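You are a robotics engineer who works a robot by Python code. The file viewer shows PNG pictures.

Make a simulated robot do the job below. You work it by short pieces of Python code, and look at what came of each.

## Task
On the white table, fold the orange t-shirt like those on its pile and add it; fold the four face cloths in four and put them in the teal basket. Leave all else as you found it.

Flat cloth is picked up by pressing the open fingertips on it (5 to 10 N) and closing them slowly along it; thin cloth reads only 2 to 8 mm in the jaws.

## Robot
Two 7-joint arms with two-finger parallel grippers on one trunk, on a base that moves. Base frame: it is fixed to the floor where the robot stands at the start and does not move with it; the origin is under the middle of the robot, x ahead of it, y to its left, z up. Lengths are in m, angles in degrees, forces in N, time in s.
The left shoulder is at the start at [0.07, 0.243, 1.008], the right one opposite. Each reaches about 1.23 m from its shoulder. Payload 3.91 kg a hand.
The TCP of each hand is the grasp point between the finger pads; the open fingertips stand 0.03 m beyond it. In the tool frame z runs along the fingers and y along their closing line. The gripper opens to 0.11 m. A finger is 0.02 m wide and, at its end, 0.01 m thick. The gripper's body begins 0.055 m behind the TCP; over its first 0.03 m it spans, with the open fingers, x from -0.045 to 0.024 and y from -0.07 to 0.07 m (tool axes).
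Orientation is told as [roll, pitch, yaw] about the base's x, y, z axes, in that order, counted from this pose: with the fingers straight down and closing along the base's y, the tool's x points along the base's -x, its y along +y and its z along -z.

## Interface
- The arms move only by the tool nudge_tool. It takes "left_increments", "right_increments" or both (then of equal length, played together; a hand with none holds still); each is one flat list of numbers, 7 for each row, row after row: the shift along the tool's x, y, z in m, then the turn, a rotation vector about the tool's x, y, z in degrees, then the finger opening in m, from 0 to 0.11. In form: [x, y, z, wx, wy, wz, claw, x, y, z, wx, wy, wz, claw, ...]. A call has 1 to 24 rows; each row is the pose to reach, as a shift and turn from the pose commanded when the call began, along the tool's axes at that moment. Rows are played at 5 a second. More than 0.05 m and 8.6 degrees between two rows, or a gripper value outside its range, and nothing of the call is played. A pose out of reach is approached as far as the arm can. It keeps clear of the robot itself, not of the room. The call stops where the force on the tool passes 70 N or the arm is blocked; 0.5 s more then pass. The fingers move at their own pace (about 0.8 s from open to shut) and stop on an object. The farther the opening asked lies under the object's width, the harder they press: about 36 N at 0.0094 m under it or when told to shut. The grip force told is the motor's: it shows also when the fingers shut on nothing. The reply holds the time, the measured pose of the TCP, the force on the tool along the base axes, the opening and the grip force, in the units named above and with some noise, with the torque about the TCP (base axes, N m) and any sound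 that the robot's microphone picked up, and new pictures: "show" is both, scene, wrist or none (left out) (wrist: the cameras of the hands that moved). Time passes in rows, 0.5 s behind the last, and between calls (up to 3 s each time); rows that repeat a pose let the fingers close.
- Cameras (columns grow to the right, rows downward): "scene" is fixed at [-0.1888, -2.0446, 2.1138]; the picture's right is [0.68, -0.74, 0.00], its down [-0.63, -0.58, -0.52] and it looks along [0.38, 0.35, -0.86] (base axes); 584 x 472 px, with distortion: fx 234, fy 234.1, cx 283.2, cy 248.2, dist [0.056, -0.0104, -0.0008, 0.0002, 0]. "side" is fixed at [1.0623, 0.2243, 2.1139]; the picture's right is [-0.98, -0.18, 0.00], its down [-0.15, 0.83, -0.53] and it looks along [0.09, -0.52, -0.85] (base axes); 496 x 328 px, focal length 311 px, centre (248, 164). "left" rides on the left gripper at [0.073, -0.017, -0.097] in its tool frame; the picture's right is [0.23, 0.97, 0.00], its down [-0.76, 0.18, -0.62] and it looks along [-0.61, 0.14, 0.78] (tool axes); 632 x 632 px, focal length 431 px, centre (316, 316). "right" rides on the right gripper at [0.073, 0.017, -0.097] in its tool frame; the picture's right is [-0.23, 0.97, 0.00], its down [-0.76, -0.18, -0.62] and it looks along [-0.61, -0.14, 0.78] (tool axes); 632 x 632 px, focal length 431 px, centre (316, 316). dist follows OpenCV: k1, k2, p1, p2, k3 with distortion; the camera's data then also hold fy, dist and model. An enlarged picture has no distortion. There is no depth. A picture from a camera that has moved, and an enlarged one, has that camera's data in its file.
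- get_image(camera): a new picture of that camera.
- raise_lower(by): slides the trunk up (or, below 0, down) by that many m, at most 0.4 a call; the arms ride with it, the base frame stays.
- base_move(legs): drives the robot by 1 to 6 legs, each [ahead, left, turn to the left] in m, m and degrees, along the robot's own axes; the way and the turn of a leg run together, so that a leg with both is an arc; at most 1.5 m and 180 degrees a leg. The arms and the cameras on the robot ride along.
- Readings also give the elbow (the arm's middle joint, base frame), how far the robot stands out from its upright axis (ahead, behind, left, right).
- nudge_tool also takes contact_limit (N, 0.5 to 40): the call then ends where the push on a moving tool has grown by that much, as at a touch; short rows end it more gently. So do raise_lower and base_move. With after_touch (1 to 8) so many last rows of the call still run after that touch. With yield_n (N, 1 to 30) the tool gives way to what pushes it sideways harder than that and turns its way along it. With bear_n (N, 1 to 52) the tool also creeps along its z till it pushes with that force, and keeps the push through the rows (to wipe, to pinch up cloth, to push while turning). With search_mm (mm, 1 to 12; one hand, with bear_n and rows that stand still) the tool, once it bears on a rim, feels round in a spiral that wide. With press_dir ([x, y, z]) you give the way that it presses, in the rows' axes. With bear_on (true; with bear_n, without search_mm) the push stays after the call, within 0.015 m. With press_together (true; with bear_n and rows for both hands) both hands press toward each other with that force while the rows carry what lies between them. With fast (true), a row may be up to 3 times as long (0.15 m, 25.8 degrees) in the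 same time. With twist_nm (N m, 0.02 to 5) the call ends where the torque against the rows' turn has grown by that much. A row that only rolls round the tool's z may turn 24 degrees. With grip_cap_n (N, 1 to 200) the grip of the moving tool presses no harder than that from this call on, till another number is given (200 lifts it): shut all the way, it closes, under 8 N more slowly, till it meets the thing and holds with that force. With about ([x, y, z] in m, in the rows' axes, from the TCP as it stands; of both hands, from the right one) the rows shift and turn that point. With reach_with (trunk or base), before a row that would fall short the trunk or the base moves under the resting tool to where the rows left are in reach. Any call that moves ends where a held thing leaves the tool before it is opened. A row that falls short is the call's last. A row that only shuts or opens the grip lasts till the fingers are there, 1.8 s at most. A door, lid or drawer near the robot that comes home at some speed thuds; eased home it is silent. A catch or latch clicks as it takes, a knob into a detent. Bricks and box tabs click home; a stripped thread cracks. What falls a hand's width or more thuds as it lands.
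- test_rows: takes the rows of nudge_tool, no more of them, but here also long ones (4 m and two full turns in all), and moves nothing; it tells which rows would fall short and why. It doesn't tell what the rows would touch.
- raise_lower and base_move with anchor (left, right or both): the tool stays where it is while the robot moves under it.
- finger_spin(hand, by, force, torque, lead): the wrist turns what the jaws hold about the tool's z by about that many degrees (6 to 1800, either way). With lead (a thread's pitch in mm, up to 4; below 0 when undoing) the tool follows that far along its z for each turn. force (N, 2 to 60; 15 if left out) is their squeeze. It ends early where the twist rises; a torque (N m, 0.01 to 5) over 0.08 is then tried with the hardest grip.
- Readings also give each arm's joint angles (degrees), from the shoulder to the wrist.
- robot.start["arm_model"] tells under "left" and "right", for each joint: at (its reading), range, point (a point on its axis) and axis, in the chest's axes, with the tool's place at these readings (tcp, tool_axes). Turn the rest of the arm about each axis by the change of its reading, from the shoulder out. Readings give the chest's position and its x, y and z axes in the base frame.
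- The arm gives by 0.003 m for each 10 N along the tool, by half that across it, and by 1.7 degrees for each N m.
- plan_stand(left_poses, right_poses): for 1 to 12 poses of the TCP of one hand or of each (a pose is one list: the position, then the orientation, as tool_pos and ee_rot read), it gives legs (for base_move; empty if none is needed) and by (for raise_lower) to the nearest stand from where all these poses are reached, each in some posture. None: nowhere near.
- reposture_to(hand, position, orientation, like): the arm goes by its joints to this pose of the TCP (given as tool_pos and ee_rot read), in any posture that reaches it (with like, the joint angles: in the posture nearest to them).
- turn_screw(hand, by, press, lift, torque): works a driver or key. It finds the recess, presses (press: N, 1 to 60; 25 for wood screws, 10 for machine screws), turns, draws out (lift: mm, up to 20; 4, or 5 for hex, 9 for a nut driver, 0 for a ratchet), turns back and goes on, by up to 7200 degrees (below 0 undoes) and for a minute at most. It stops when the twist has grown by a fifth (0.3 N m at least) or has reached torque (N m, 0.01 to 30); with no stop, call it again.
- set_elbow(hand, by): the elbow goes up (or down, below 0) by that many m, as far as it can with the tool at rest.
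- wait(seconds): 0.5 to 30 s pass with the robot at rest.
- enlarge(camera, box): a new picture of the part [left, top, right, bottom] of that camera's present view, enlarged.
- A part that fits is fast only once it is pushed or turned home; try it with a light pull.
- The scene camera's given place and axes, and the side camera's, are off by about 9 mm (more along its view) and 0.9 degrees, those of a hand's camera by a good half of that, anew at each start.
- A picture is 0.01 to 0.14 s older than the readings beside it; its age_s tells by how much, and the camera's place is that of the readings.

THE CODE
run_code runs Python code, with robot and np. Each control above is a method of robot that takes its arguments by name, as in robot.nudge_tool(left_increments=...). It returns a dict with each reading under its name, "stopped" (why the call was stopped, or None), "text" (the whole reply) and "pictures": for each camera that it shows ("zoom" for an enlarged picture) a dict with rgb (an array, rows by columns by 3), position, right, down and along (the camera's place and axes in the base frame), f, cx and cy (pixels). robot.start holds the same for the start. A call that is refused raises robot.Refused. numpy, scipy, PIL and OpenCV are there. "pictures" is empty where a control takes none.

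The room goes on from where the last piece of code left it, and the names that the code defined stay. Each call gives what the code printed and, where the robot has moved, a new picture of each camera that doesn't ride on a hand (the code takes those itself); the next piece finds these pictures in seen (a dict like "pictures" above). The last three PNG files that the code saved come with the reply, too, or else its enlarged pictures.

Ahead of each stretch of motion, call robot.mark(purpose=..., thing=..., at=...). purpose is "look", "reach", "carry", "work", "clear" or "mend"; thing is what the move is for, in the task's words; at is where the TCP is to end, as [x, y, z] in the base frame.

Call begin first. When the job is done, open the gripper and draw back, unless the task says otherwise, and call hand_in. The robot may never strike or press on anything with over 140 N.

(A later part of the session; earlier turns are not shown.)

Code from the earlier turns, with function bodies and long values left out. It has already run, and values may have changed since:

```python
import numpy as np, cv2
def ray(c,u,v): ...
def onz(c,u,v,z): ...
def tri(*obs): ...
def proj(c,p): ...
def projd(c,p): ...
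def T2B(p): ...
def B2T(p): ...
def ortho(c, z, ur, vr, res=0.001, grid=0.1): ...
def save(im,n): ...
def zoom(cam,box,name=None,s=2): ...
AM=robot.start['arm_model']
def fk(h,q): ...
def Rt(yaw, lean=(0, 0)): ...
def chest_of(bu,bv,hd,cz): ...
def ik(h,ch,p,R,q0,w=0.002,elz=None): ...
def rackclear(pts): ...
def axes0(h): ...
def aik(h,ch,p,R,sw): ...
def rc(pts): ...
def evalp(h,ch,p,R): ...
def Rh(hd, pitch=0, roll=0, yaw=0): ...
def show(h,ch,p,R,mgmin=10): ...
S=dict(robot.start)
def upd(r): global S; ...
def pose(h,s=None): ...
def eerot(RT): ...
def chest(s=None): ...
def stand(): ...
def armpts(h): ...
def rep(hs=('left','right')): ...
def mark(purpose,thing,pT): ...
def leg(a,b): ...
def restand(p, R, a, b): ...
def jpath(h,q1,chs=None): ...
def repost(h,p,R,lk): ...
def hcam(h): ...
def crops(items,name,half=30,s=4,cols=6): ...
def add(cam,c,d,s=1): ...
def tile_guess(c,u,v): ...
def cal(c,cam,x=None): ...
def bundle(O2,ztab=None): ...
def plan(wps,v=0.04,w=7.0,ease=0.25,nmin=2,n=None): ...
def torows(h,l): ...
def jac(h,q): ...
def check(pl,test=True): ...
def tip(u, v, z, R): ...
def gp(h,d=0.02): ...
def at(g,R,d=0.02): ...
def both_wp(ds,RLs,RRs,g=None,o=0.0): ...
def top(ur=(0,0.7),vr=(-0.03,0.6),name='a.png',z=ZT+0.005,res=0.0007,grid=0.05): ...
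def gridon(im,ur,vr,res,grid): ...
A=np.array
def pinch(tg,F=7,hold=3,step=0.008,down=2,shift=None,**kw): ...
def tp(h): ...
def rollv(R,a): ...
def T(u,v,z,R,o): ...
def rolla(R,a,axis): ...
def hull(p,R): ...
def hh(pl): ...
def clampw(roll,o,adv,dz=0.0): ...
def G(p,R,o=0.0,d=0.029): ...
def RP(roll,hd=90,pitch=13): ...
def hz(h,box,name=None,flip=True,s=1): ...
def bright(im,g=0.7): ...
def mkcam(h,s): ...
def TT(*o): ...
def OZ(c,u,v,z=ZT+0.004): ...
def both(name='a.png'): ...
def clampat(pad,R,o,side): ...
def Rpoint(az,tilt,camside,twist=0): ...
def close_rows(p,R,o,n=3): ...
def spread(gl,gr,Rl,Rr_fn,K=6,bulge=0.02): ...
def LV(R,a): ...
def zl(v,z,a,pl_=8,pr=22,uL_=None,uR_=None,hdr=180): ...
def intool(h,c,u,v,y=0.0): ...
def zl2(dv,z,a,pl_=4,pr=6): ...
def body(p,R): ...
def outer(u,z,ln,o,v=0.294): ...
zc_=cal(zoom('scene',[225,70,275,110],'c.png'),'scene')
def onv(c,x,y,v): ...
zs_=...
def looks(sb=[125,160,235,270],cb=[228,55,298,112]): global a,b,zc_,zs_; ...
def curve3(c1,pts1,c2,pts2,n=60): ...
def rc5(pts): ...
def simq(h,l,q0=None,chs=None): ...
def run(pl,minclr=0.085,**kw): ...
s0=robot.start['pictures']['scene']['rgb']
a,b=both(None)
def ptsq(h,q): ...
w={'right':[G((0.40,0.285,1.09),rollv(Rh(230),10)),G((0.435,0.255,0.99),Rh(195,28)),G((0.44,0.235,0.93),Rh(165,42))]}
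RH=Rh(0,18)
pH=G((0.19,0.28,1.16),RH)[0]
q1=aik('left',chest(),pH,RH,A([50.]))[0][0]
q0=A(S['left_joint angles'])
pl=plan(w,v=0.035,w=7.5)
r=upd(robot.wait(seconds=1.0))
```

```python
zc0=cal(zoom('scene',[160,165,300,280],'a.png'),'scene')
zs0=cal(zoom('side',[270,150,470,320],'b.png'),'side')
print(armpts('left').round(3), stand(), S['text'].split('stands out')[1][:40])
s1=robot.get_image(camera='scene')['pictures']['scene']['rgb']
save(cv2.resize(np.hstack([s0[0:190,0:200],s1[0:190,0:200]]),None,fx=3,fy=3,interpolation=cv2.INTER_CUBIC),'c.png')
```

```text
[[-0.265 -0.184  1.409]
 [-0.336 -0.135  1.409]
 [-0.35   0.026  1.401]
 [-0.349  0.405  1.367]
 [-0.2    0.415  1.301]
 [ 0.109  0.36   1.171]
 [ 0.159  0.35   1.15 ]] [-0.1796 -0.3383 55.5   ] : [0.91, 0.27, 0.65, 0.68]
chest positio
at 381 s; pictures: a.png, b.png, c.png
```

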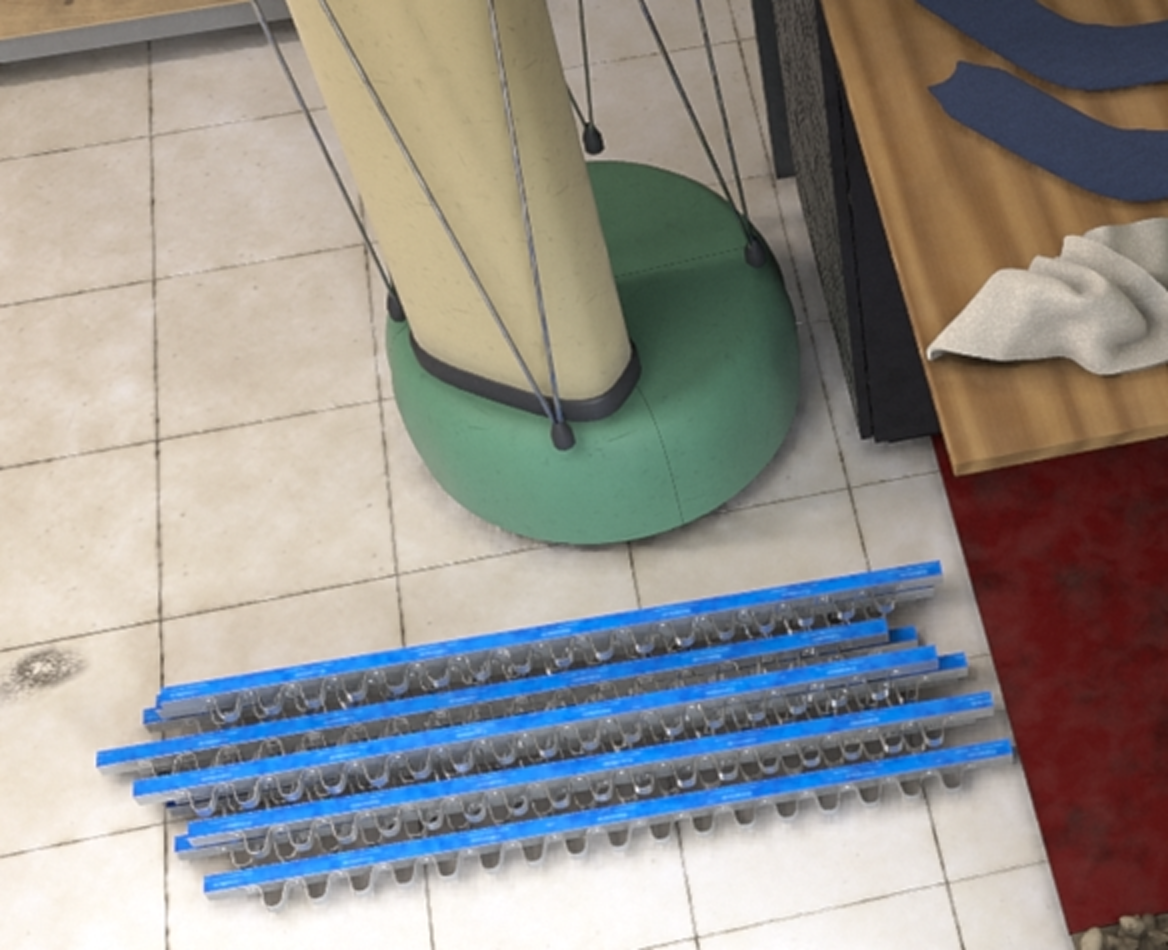

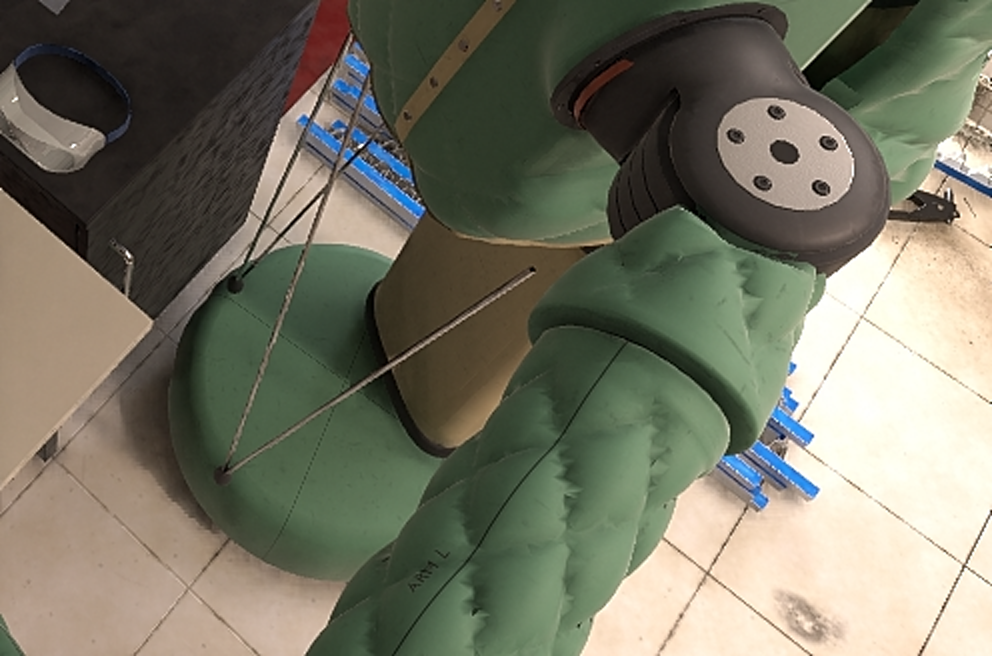

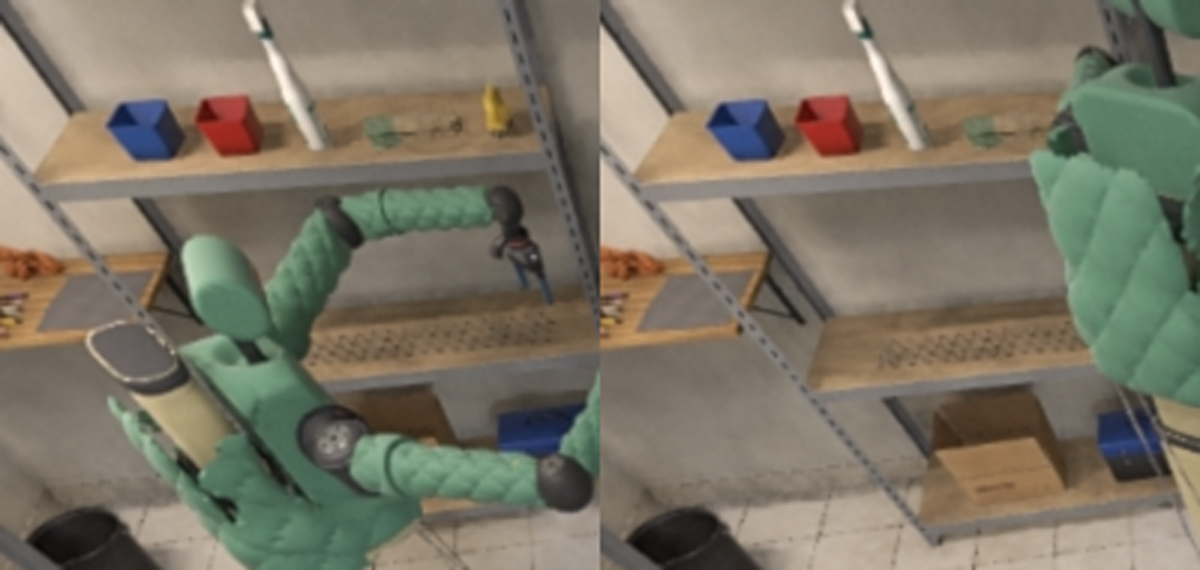

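```python
print('rail end',TT((zc0,940/2,562/2),(zs0,303/2,116/2)))
for z in (0.0,0.05,0.1): print(z,'base',OZ(zc0,590/2,545/2,z),OZ(zc0,800/2,360/2,z),OZ(zc0,387/2,345/2,z),'rail',OZ(zc0,940/2,562/2,z),OZ(zc0,162/2,688/2,z))
print('cab',OZ(zc0,862/2,438/2,0.0))
```

```text
rail end (array([ 0.2023, -0.7598,  0.0736]), [0.001, 0.001])
0.0 base [-0.2323 -0.5808  0.    ] [ 0.0901 -0.33    0.    ] [-0.4715 -0.1749  0.    ] rail [ 0.2114 -0.7094  0.    ] [-0.7814 -0.681   0.    ]
0.05 base [-0.2272 -0.618   0.05  ] [ 0.0875 -0.3732  0.05  ] [-0.4607 -0.2217  0.05  ] rail [ 0.2059 -0.7435  0.05  ] [-0.7633 -0.7158  0.05  ]
0.1 base [-0.2222 -0.6552  0.1   ] [ 0.0849 -0.4163  0.1   ] [-0.45   -0.2686  0.1   ] rail [ 0.2004 -0.7776  0.1   ] [-0.7452 -0.7506  0.1   ]
cab [ 0.1495 -0.4849  0.    ]
at 381 s; pictures: none, as the robot has not moved
```

```python
st=stand(); ST1b=(st[0],st[1]-0.065,st[2])
mark('mend','purple face cloth',pose('left')[0]+A([0,-0.065,0]))
r=upd(robot.base_move(legs=[leg(st,ST1b)])); print([l for l in r['text'].split('\n') if 'lean' in l or 'bump' in l]); rep(); print(rc5(armpts('left')))
RH=Rh(0,18); gH=(0.19,0.22,1.16)
def trial(wp,pr=True,q0=None):
    pl=plan({'left':wp},v=0.03,w=6); Q,E,C,er=simq('left',pl['left'],q0); lo,hi=A(AM['left']['range']).T
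    if pr: print(len(Q),'qend',Q[-1].round(),'mg',np.minimum(Q-lo,hi-Q).min(0).round(),'clr %.3f'%C.min(),'elz',E[:,2].min().round(2),E[:,2].max().round(2),E[-1].round(2),'maxdq',np.abs(np.diff(Q,axis=0)).max().round())
    return pl,Q,E,C
trial([G(gH,RH)])
for hd,pt in [(10,80),(15,70),(20,60),(10,90),(-25,50),(25,80)]:
    print(hd,pt,end=' '); trial([G((0.28,0.27,1.12),Rh(hd,pt)),G(gH,RH)])
```

```text
['the left forearm leant on something, up to 10 N']
left p [0.2859 0.2645 1.0928] z [ 0.91 -0.16 -0.39] y [0.17 0.98 0.  ] open 0.0028 grip 35.8 F [ 1.4  1.5 -1.2] q [  89.   39. -115.  103.  -71.   -2.  154.] el [-0.34  0.34  1.39] clr 0.13
right p [0.4721 0.1391 0.9621] z [-0.69  0.28 -0.67] y [-0.37 -0.93 -0.  ] open 0.0406 grip 0.0 F [-0.7  1.4  0.9] q [ 46.  42. -55.  82. 106. -75. -80.] el [ 0.53 -0.41  1.13] 
t 382.6 stopped None stand [-0.177 -0.397 55.6  ] chest z 1.4083 []
0.12632975773160846
11 qend [ 136.   10. -157.  115.  -39.   16.  170.] mg [ 34.  33. -10.  29.  95.  99.   2.] clr 0.126 elz 1.41 1.77 [-0.17  0.17  1.77] maxdq 10.0
10 80 19 qend [ 138.    3. -162.  115.   -7.   13.  141.] mg [ 32.  26. -15.  28.  94.  77.  18.] clr 0.126 elz 1.39 1.79 [-0.13  0.12  1.79] maxdq 7.0
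15 70 17 qend [ 138.    4. -162.  115.   -8.   13.  143.] mg [ 32.  27. -15.  28.  96.  75.  17.] clr 0.127 elz 1.41 1.79 [-0.13  0.13  1.79] maxdq 9.0
20 60 17 qend [ 138.    4. -162.  115.  -10.   13.  144.] mg [ 32.  27. -15.  29.  96.  78.  17.] clr 0.127 elz 1.41 1.79 [-0.13  0.13  1.79] maxdq 10.0
10 90 22 qend [ 139.    2. -163.  115.    0.   13.  135.] mg [ 31.  25. -16.  27.  93.  76.  18.] clr 0.126 elz 1.38 1.79 [-0.12  0.12  1.79] maxdq 7.0
-25 50 14 qend [ 111.   36. -120.  115.  -88.   51.  200.] mg [ 59.  59.  27.  29.  76.  64. -28.] clr 0.114 elz 1.34 1.55 [-0.33  0.32  1.55] maxdq 10.0
25 80 22 qend [ 139.    1. -164.  115.    7.   13.  128.] mg [ 31.  24. -17.  26.  95.  60.  18.] clr 0.126 elz 1.4 1.79 [-0.12  0.11  1.79] maxdq 7.0
at 383 s; pictures: scene, side
```

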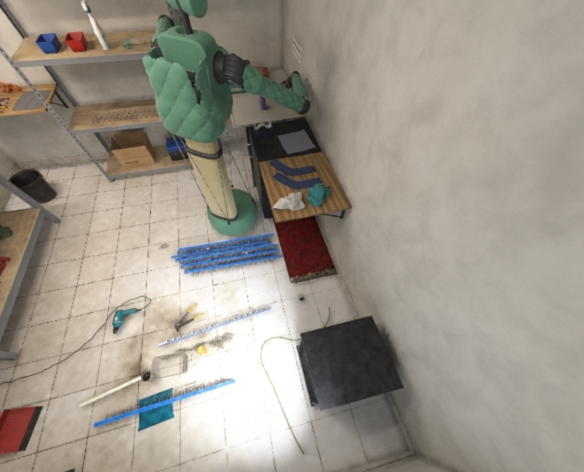

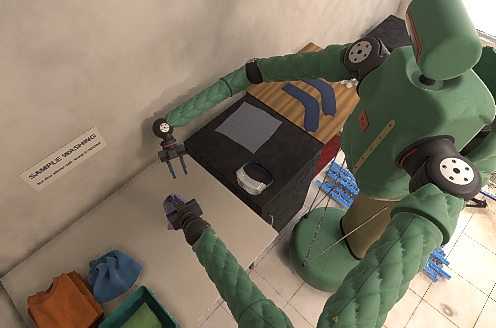

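```python
lo,hi=A(AM['left']['range']).T
q0=A(S['left_joint angles'])
for d in (-20,-40):
    q=q0.copy(); q[5]=d; P_,pp,RR=ptsq('left',q); z=RR[:,2]; print(d,z.round(2),'az',np.degrees(np.arctan2(z[1],z[0])).round(),'pitch',np.degrees(np.arccos(-z[2])).round())
res=[]
for hd1,pt1 in [(10,85),(20,95),(20,85),(30,95),(30,80),(5,95),(10,105),(20,110),(0,100)]:
  for hd2,pt2 in [(45,70),(45,50),(60,60),(35,60),(60,40)]:
    wp=[G((0.29,0.29,1.14),Rh(hd1,pt1)),G((0.26,0.30,1.17),Rh(hd2,pt2)),G(gH,RH)]
    pl,Q,E,C=trial(wp,False); res.append((hd1,pt1,hd2,pt2,len(Q),Q[-1].round(),E[-1,2].round(2),np.minimum(Q-lo,hi-Q).min().round(),C.min().round(3)))
for r_ in sorted(res,key=lambda x:x[6])[:14]: print(r_)
```

```text
-20 [ 0.99 -0.04 -0.11] az -2.0 pitch 83.0
-40 [0.97 0.1  0.2 ] az 6.0 pitch 102.0
(0, 100, 60, 60, 38, array([  95.,   41., -101.,  115.,   84.,  -65.,   20.]), np.float64(1.44), np.float64(18.0), np.float64(0.126))
(10, 105, 60, 60, 38, array([ 103.,   39., -111.,  115.,   88.,  -57.,   20.]), np.float64(1.5), np.float64(18.0), np.float64(0.126))
(20, 110, 60, 60, 40, array([ 103.,   39., -111.,  115.,   88.,  -57.,   20.]), np.float64(1.5), np.float64(18.0), np.float64(0.126))
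(20, 110, 60, 40, 41, array([ 105.,   39., -113.,  115.,   89.,  -56.,   20.]), np.float64(1.51), np.float64(18.0), np.float64(0.126))
(0, 100, 60, 40, 38, array([ 105.,   39., -113.,  115.,   89.,  -56.,   20.]), np.float64(1.51), np.float64(18.0), np.float64(0.126))
(10, 105, 60, 40, 39, array([ 108.,   38., -117.,  115.,   90.,  -53.,   20.]), np.float64(1.53), np.float64(18.0), np.float64(0.126))
(0, 100, 45, 70, 33, array([ 110.,   37., -119.,  115.,   92.,  -51.,   20.]), np.float64(1.55), np.float64(18.0), np.float64(0.126))
(5, 95, 60, 60, 36, array([ 113.,   35., -123.,  115.,   93.,  -49.,   20.]), np.float64(1.57), np.float64(18.0), np.float64(0.126))
(30, 95, 60, 40, 37, array([ 116.,   33., -127.,  115.,   96.,  -45.,   20.]), np.float64(1.6), np.float64(15.0), np.float64(0.126))
(10, 105, 45, 70, 34, array([ 117.,   33., -128.,  115.,   96.,  -44.,   20.]), np.float64(1.6), np.float64(18.0), np.float64(0.126))
(20, 95, 60, 60, 35, array([ 118.,   32., -130.,  115.,   97.,  -42.,   19.]), np.float64(1.61), np.float64(15.0), np.float64(0.126))
(20, 95, 60, 40, 36, array([ 118.,   32., -130.,  115.,   97.,  -42.,   19.]), np.float64(1.61), np.float64(15.0), np.float64(0.126))
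(5, 95, 60, 40, 36, array([ 118.,   32., -130.,  115.,   97.,  -42.,   19.]), np.float64(1.61), np.float64(15.0), np.float64(0.126))
(20, 110, 45, 50, 36, array([ 118.,   32., -129.,  115.,   97.,  -43.,   19.]), np.float64(1.61), np.float64(17.0), np.float64(0.126))
at 383 s; pictures: none, as the robot has not moved
```

```python
best=[]
for hd1,pt1 in [(-4,97),(0,100),(-5,103)]:
  for hd2,pt2 in [(30,100),(25,95),(35,95)]:
    for hd3,pt3 in [(55,75),(50,70),(60,65)]:
      wp=[G((0.30,0.255,1.12),Rh(hd1,pt1)),G((0.28,0.28,1.14),Rh(hd2,pt2)),G((0.24,0.29,1.16),Rh(hd3,pt3)),G((0.19,0.25,1.16),Rh(30,16))]
      pl,Q,E,C=trial(wp,False); best.append((E[-1,2].round(2),len(Q),hd1,pt1,hd2,pt2,hd3,pt3,Q[-1].round(),np.minimum(Q-lo,hi-Q).min().round(),C.min().round(3),wp))
best.sort(key=lambda x:x[0]+0.01*x[1])
for x in best[:5]: print(x[:-1])
wp=best[0][-1]
for k in range(3): trial(wp,True,q0+np.random.randn(7)*0.7)
pl=trial(wp)[0]; print(hh(pl).min()); check(pl)
```

```text
(np.float64(1.19), 37, -5, 103, 30, 100, 60, 65, array([  60.,   33.,  -57.,  113.,   60., -100.,   40.]), np.float64(15.0), np.float64(0.127))
(np.float64(1.21), 36, -5, 103, 30, 100, 55, 75, array([ 62.,  35., -60., 113.,  62., -98.,  41.]), np.float64(17.0), np.float64(0.127))
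(np.float64(1.22), 37, -5, 103, 35, 95, 60, 65, array([ 63.,  35., -62., 113.,  63., -97.,  42.]), np.float64(18.0), np.float64(0.127))
(np.float64(1.24), 35, -5, 103, 30, 100, 50, 70, array([ 66.,  36., -65., 113.,  65., -95.,  43.]), np.float64(19.0), np.float64(0.127))
(np.float64(1.25), 35, -4, 97, 30, 100, 60, 65, array([ 68.,  37., -67., 113.,  66., -93.,  44.]), np.float64(18.0), np.float64(0.127))
37 qend [  60.   33.  -57.  113.   60. -101.   40.] mg [86. 48. 38. 25. 88. 14. 19.] clr 0.127 elz 0.97 1.35 [-0.32  0.29  1.19] maxdq 14.0
37 qend [  60.   33.  -57.  113.   60. -100.   40.] mg [86. 48. 38. 25. 88. 15. 19.] clr 0.127 elz 0.97 1.35 [-0.32  0.29  1.19] maxdq 14.0
37 qend [  60.   33.  -57.  113.   60. -100.   40.] mg [86. 48. 38. 25. 88. 15. 19.] clr 0.127 elz 0.97 1.35 [-0.32  0.29  1.19] maxdq 14.0
37 qend [  60.   33.  -57.  113.   60. -100.   40.] mg [86. 48. 38. 25. 88. 15. 19.] clr 0.127 elz 0.97 1.35 [-0.32  0.29  1.19] maxdq 14.0
0.189
left 37 rows; qend [  60.   33.  -57.  113.   60. -100.   40.] margin [86. 48. 38. 25. 88. 15. 19.] err 0.000 el end [-0.32  0.29  1.19] el zmin 0.97 umax -0.32 clr 0.13
every row is in reach
at 386 s; pictures: scene, side
```

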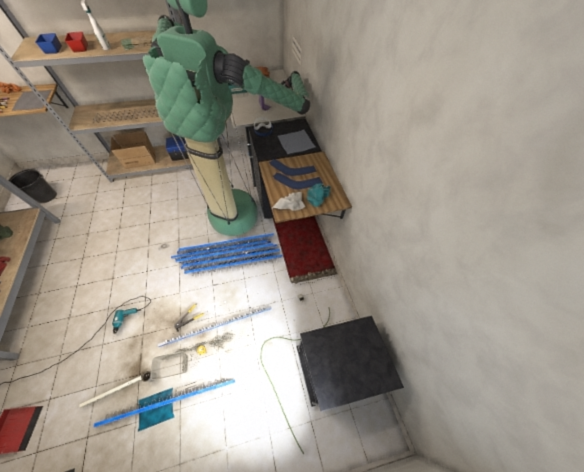

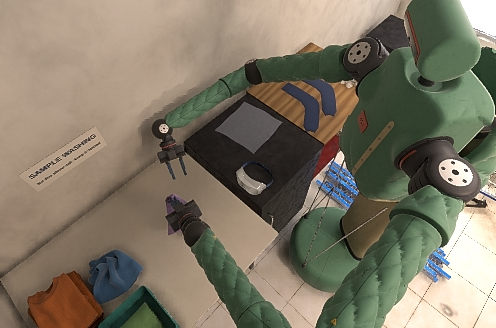

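```python
Q=simq('left',pl['left'])[0]
mark('mend','purple face cloth',pl['left'][-1][0])
r=run({'left':pl['left'][:17]}); print(Q[16].round(),S['left_joint angles'])
Q2,E2,C2,_=simq('left',pl['left'][17:]); print(Q2[-1].round(),C2.min(),E2[:,2].min())
if not r['stopped'] and C2.min()>0.11 and Q2[-1,5]<-60:
    run({'left':pl['left'][17:]}); rep(['left']); print(rc5(armpts('left')))
looks([150,150,260,260],[228,55,298,112])
```

```text
[ 43.  37. -67. 114. -37. -46.  87.] [39.5, 36.0, -62.3, 114.7, -36.6, -44.3, 83.1]
[  56.   31.  -52.  113.   57. -104.   38.] 0.18860264126861043 1.0747668627529792
left p [0.1839 0.2449 1.1883] z [ 0.24  0.13 -0.96] y [-0.5   0.86 -0.01] open 0.0028 grip 36.3 F [-0.3  0.8 -0.6] q [  58.   33.  -55.  115.   60. -103.   40.] el [-0.32  0.29  1.18] clr 0.18
t 395.1 stopped None stand [-0.177 -0.397 55.6  ] chest z 1.4078 []
0.17915927188166741
at 396 s; pictures: scene, side, a.png, b.png, c.png
```

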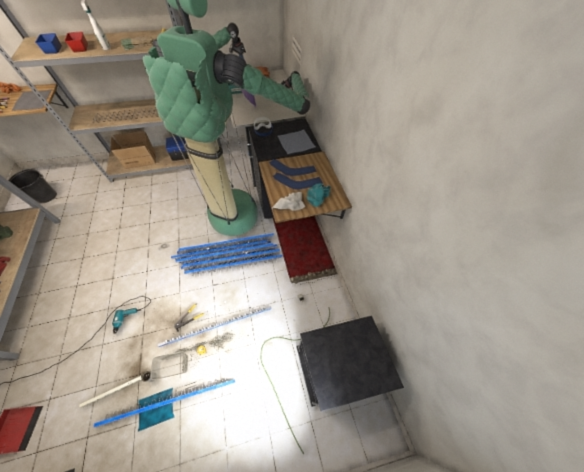

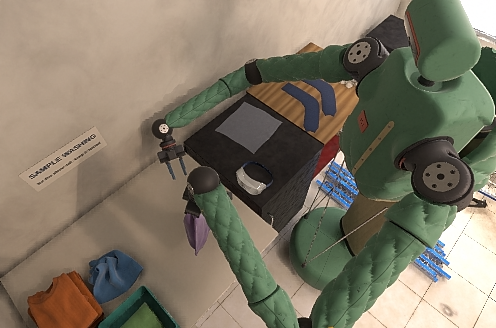

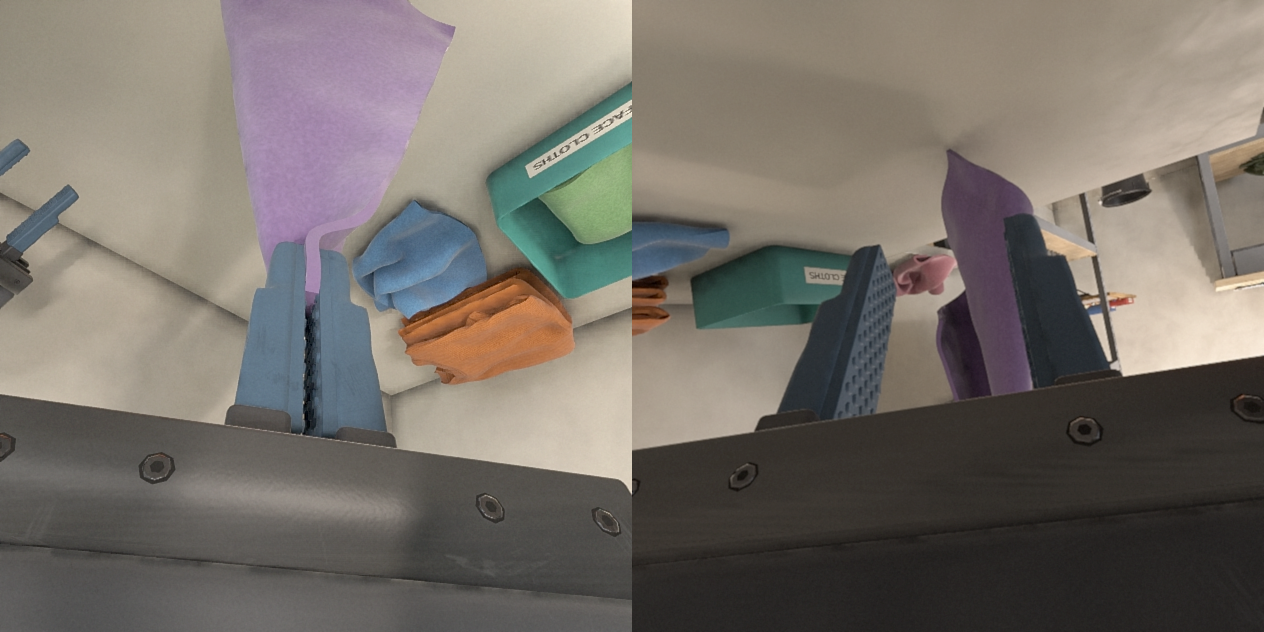

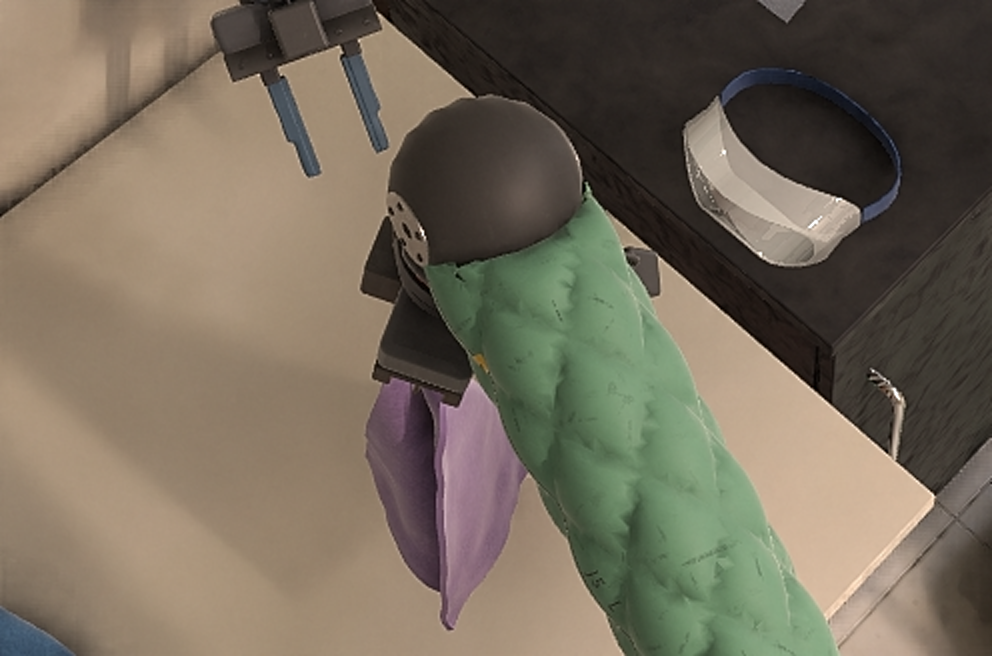

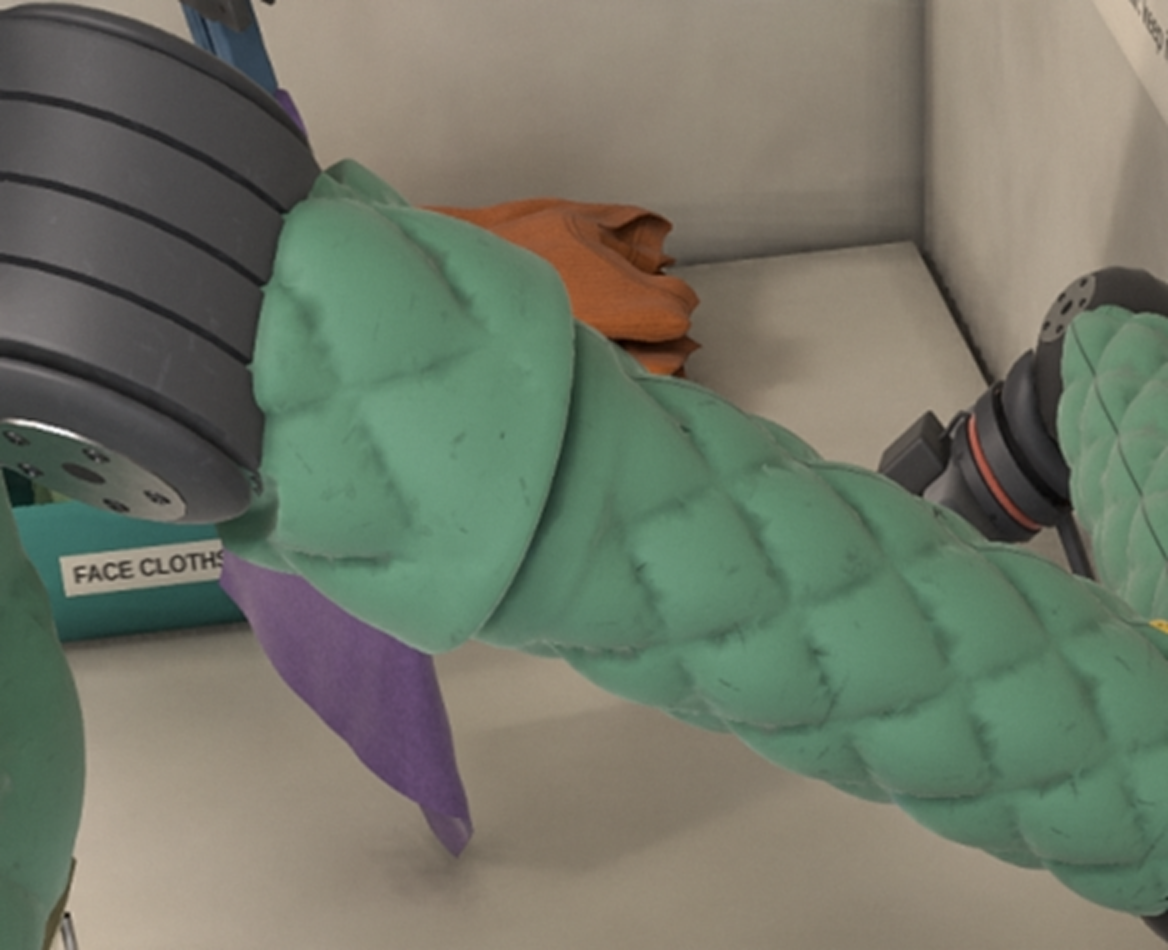

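```python
zr=hz('right',[250,220,430,400],'a.png',s=1.5)
zs2=cal(zoom('side',[172,205,222,260],'b.png'),'side')
print('E',TT((zs_,449/2,628/2),(a,455,27)))
print('bottom',TT((zc_,458/2,857/2),(b,948-632,150)))
```

```text
E (array([0.1429, 0.3206, 0.9186]), [0.003, 0.003])
bottom (array([0.2535, 0.2409, 0.8017]), [0.0001, 0.0001])
at 398 s; pictures: a.png, b.png
```

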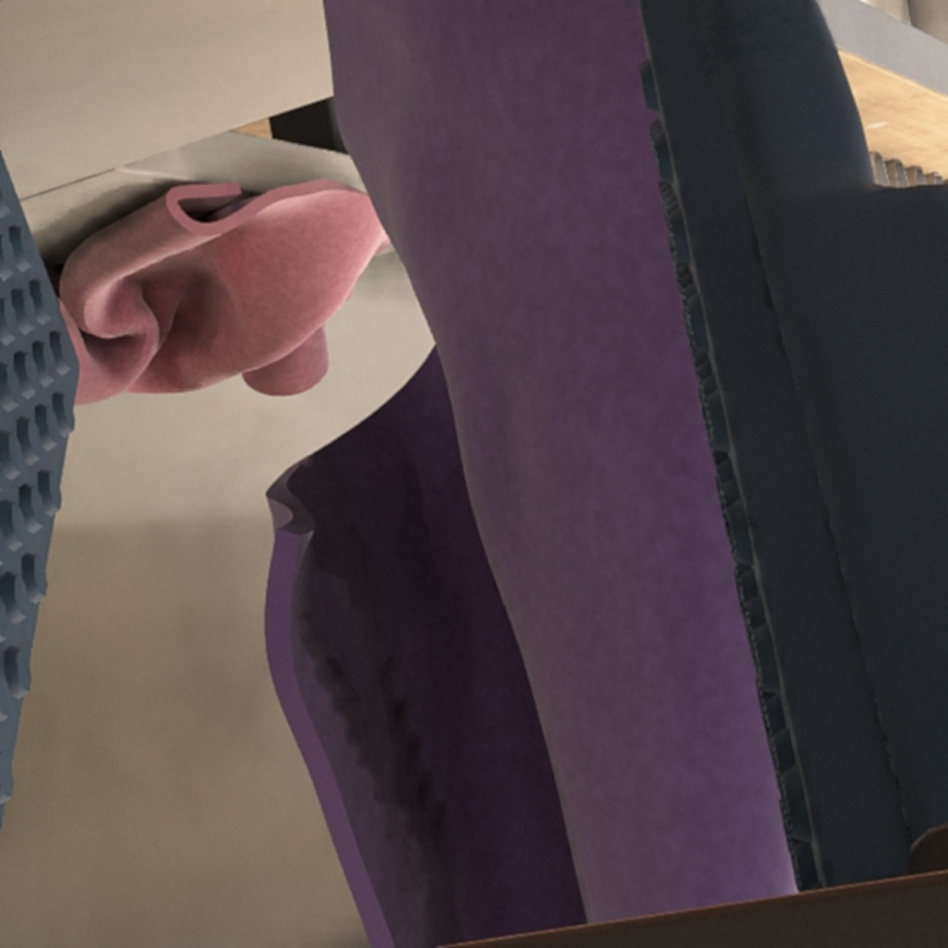

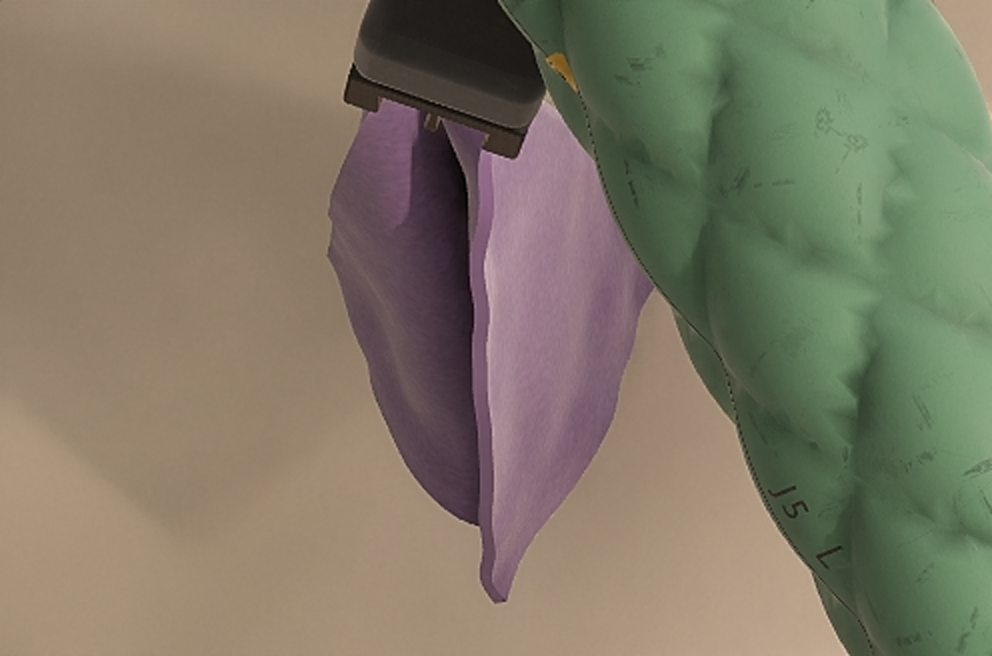

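```python
print('G',TT((zr,268/1.5,495/1.5),(zs2,329/2,256/2)))
print('edge up',curve3(zr,A([(275,545),(265,640),(290,730),(325,820),(365,930)])/1.5,zs2,A([(329,256),(330,210),(345,160),(365,110)])/2))
print('bottom edge',curve3(zr,A([(300,460),(340,435),(390,400),(430,352)])/1.5,zs2,A([(329,256),(345,320),(370,385),(400,455),(440,503),(478,525)])/2))
print('lobe',OZ(zr,500/1.5,580/1.5,0.93),tp('left'),B2T(zr['position']))
```

```text
G (array([0.2636, 0.2836, 0.9405]), [0.0053, 0.0053])
edge up [(array([0.2846, 0.2644, 0.9502]), 0.0), (array([0.2701, 0.2785, 0.9638]), 0.0), (array([0.2631, 0.281 , 0.9789]), 0.0), (array([0.2579, 0.2804, 0.9945]), 0.0), (array([0.251 , 0.2805, 1.014 ]), 0.0)]
bottom edge [(array([0.1912, 0.3142, 0.927 ]), 0.0), (array([0.1763, 0.3127, 0.922 ]), 0.0), (array([0.1685, 0.3073, 0.9162]), 0.0029), (array([0.1687, 0.3019, 0.9085]), 0.0081)]
lobe [-0.5037  0.6258  0.93  ] [0.1908 0.2487 1.1604] [0.5788 0.0786 0.9738]
at 398 s; pictures: none, as the robot has not moved
```

```python
print('G',TT((zr,293/1.5,535/1.5),(zs2,329/2,256/2)),TT((zr,293/1.5,535/1.5),(zs2,329/2,212/2)))
zr=hz('right',[280,280,350,350],'a.png',s=1.5)
zs2=cal(zoom('side',[176,210,206,240],'b.png'),'side')
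zl_=hz('left',[280,100,440,280],'c.png',s=1.5)
print(B2T(zs2['position']))
```

```text
G (array([0.2599, 0.2835, 0.9477]), [0.0063, 0.0063]) (array([0.2722, 0.2747, 0.9486]), [0.0053, 0.0053])
[-0.2409  0.4309  2.1185]
at 398 s; pictures: a.png, b.png, c.png
```

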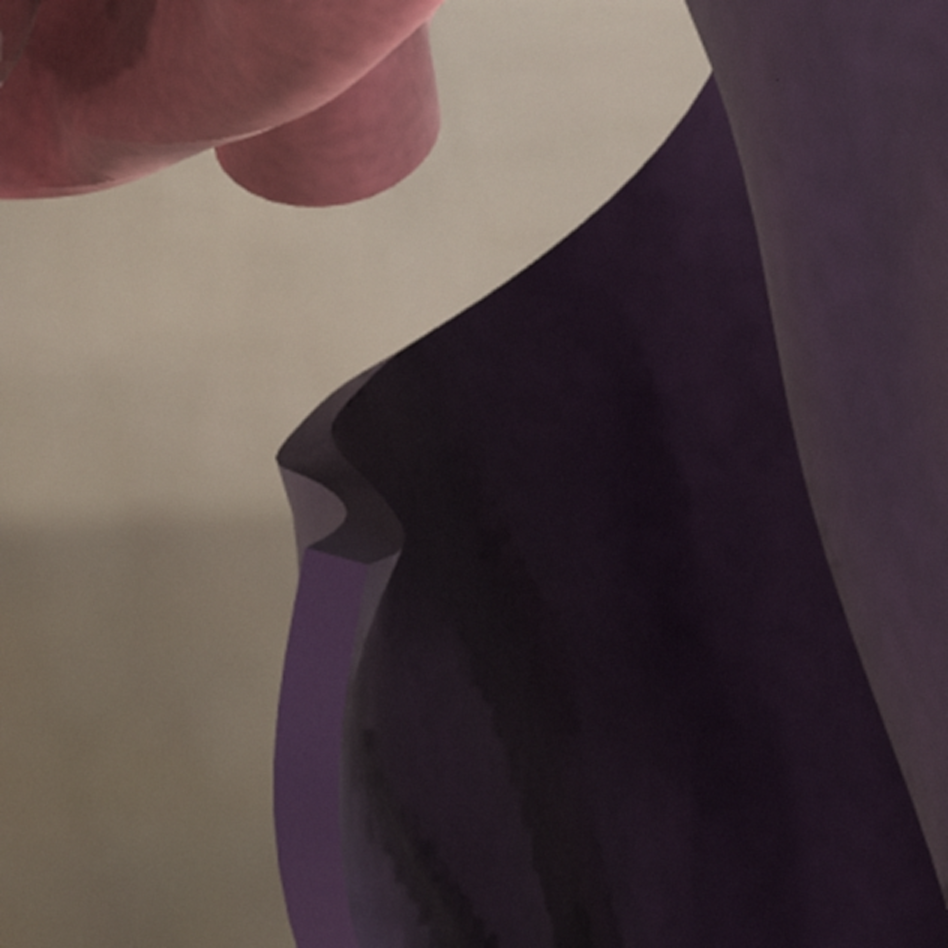

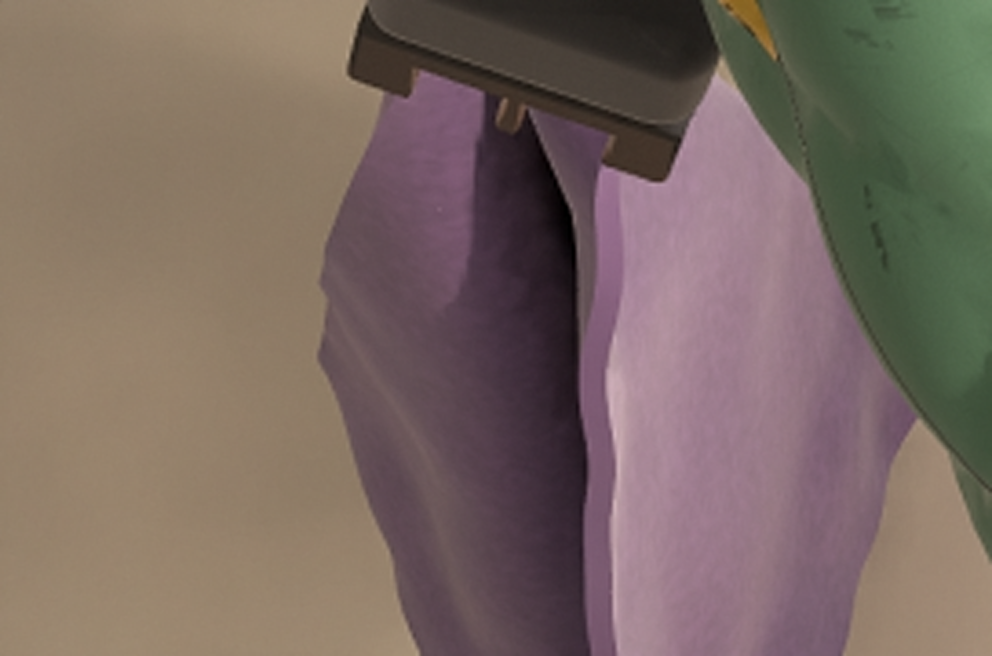

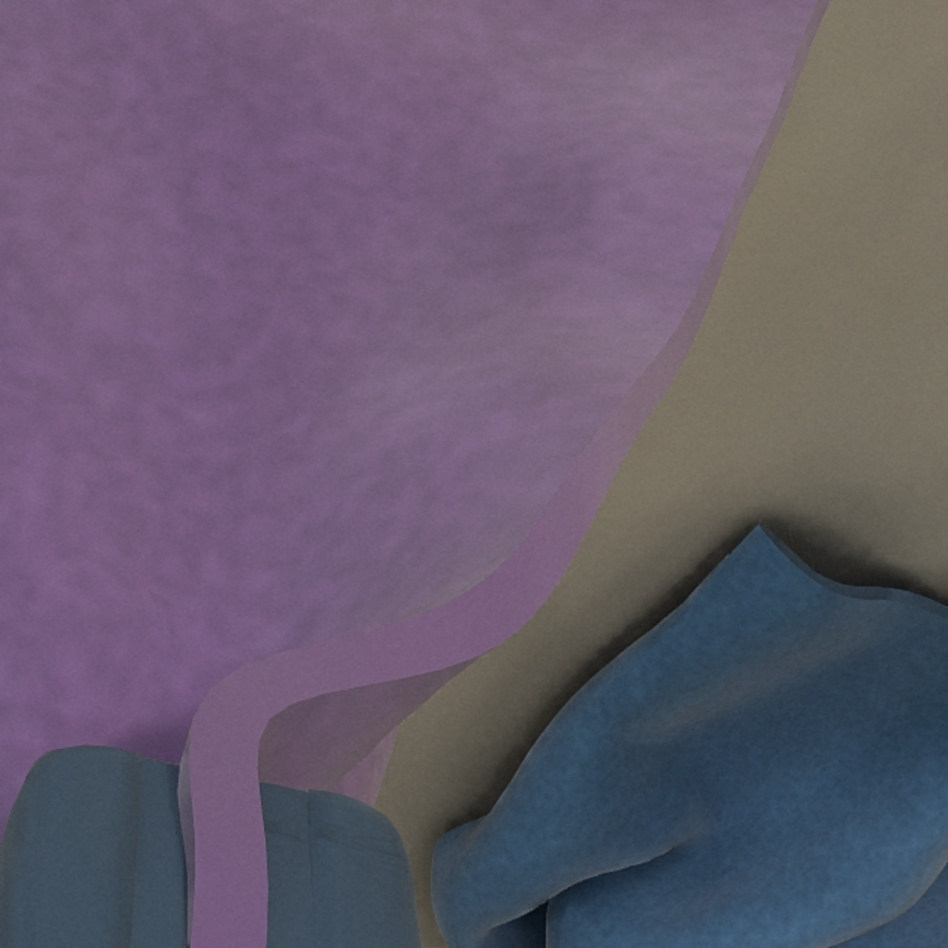

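```python
print('G',TT((zr,310/1.5,548/1.5),(zs2,322/2,283/2)),'kink',TT((zr,277/1.5,458/1.5),(zs2,319/2,355/2)))
# check right fingertips in the side view
p,R=pose('right'); tips=[p+R[:,2]*0.03+R[:,1]*s*0.025 for s in (1,-1)]
print(proj(zs_,T2B(A(tips)))*2)
# table features in the right camera: basket rim corner, blue corner
print('blue corner',TT((zl_,759/1.5,523/1.5),(b,729-632,231)), OZ(zl_,759/1.5,523/1.5,0.803))
zs3=cal(zoom('side',[125,255,165,285],'a.png'),'side')
```

```text
G (array([0.2727, 0.2757, 0.9472]), [0.0042, 0.0042]) kink (array([0.2647, 0.2833, 0.9404]), [0.0052, 0.0052])
[[383.0838 150.0444]
 [317.5414 173.89  ]]
blue corner (array([0.296 , 0.4976, 0.8064]), [0.0, 0.0]) [0.2974 0.4999 0.803 ]
at 398 s; pictures: a.png
```

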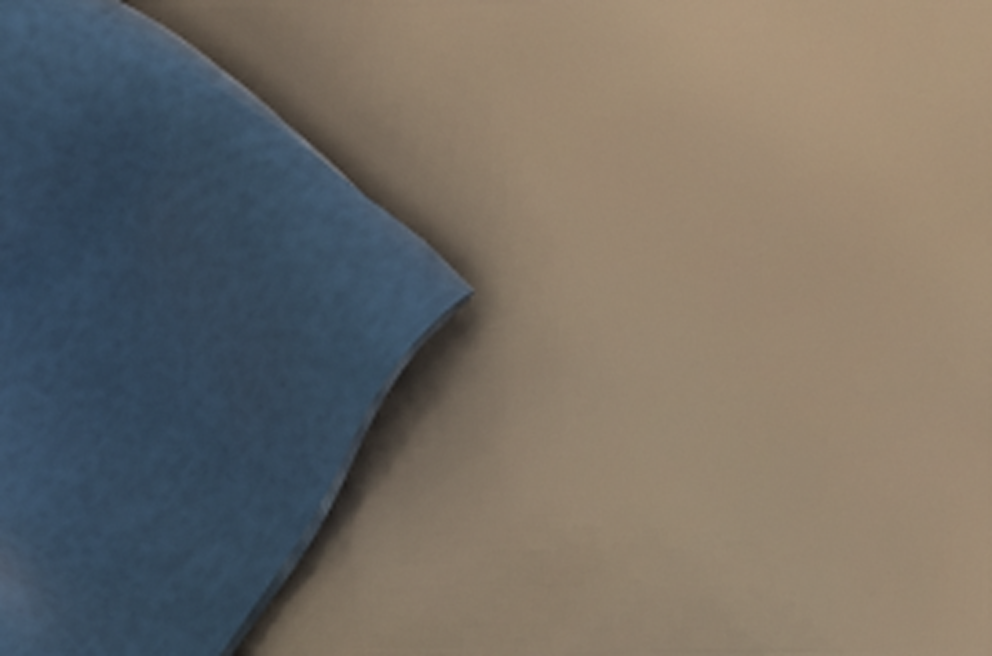

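```python
RR=Rh(154,68); Gc=A([0.2727,0.2757,0.9472]); g=Gc-RR[:,0]*0.013-RR[:,2]*0.035
pl=plan({'right':[G(g-RR[:,2]*0.06,RR,0.034),G(g,RR,0.032)]},v=0.03); check(pl); print(hh(pl).min())
mark('reach','purple face cloth',G(g+RR[:,2]*0.06,RR)[0])
run(pl); rep(['right'])
a,b=both('a.png'); zs2=cal(zoom('side',[166,195,216,245],'b.png'),'side'); zc_=cal(zoom('scene',[228,55,298,112],'c.png'),'scene')
```

```text
right 9 rows; qend [ 43.  29. -51.  79. 114. -66. -78.] margin [109.  52.  93.  64.  48.  39.  92.] err 0.000 el end [ 0.46 -0.33  1.07] el zmin 1.07 umax 0.52 
every row is in reach
0.153
right p [0.3229 0.2509 0.9834] z [-0.83  0.41 -0.37] y [-0.44 -0.9  -0.  ] open 0.0335 grip 0.1 F [-1.2  2.   0.8] q [ 42.  30. -51.  81. 114. -66. -77.] el [ 0.46 -0.33  1.07] 
t 400.9 stopped None stand [-0.177 -0.397 55.6  ] chest z 1.4075 []
at 401 s; pictures: scene, side, a.png, b.png, c.png
```

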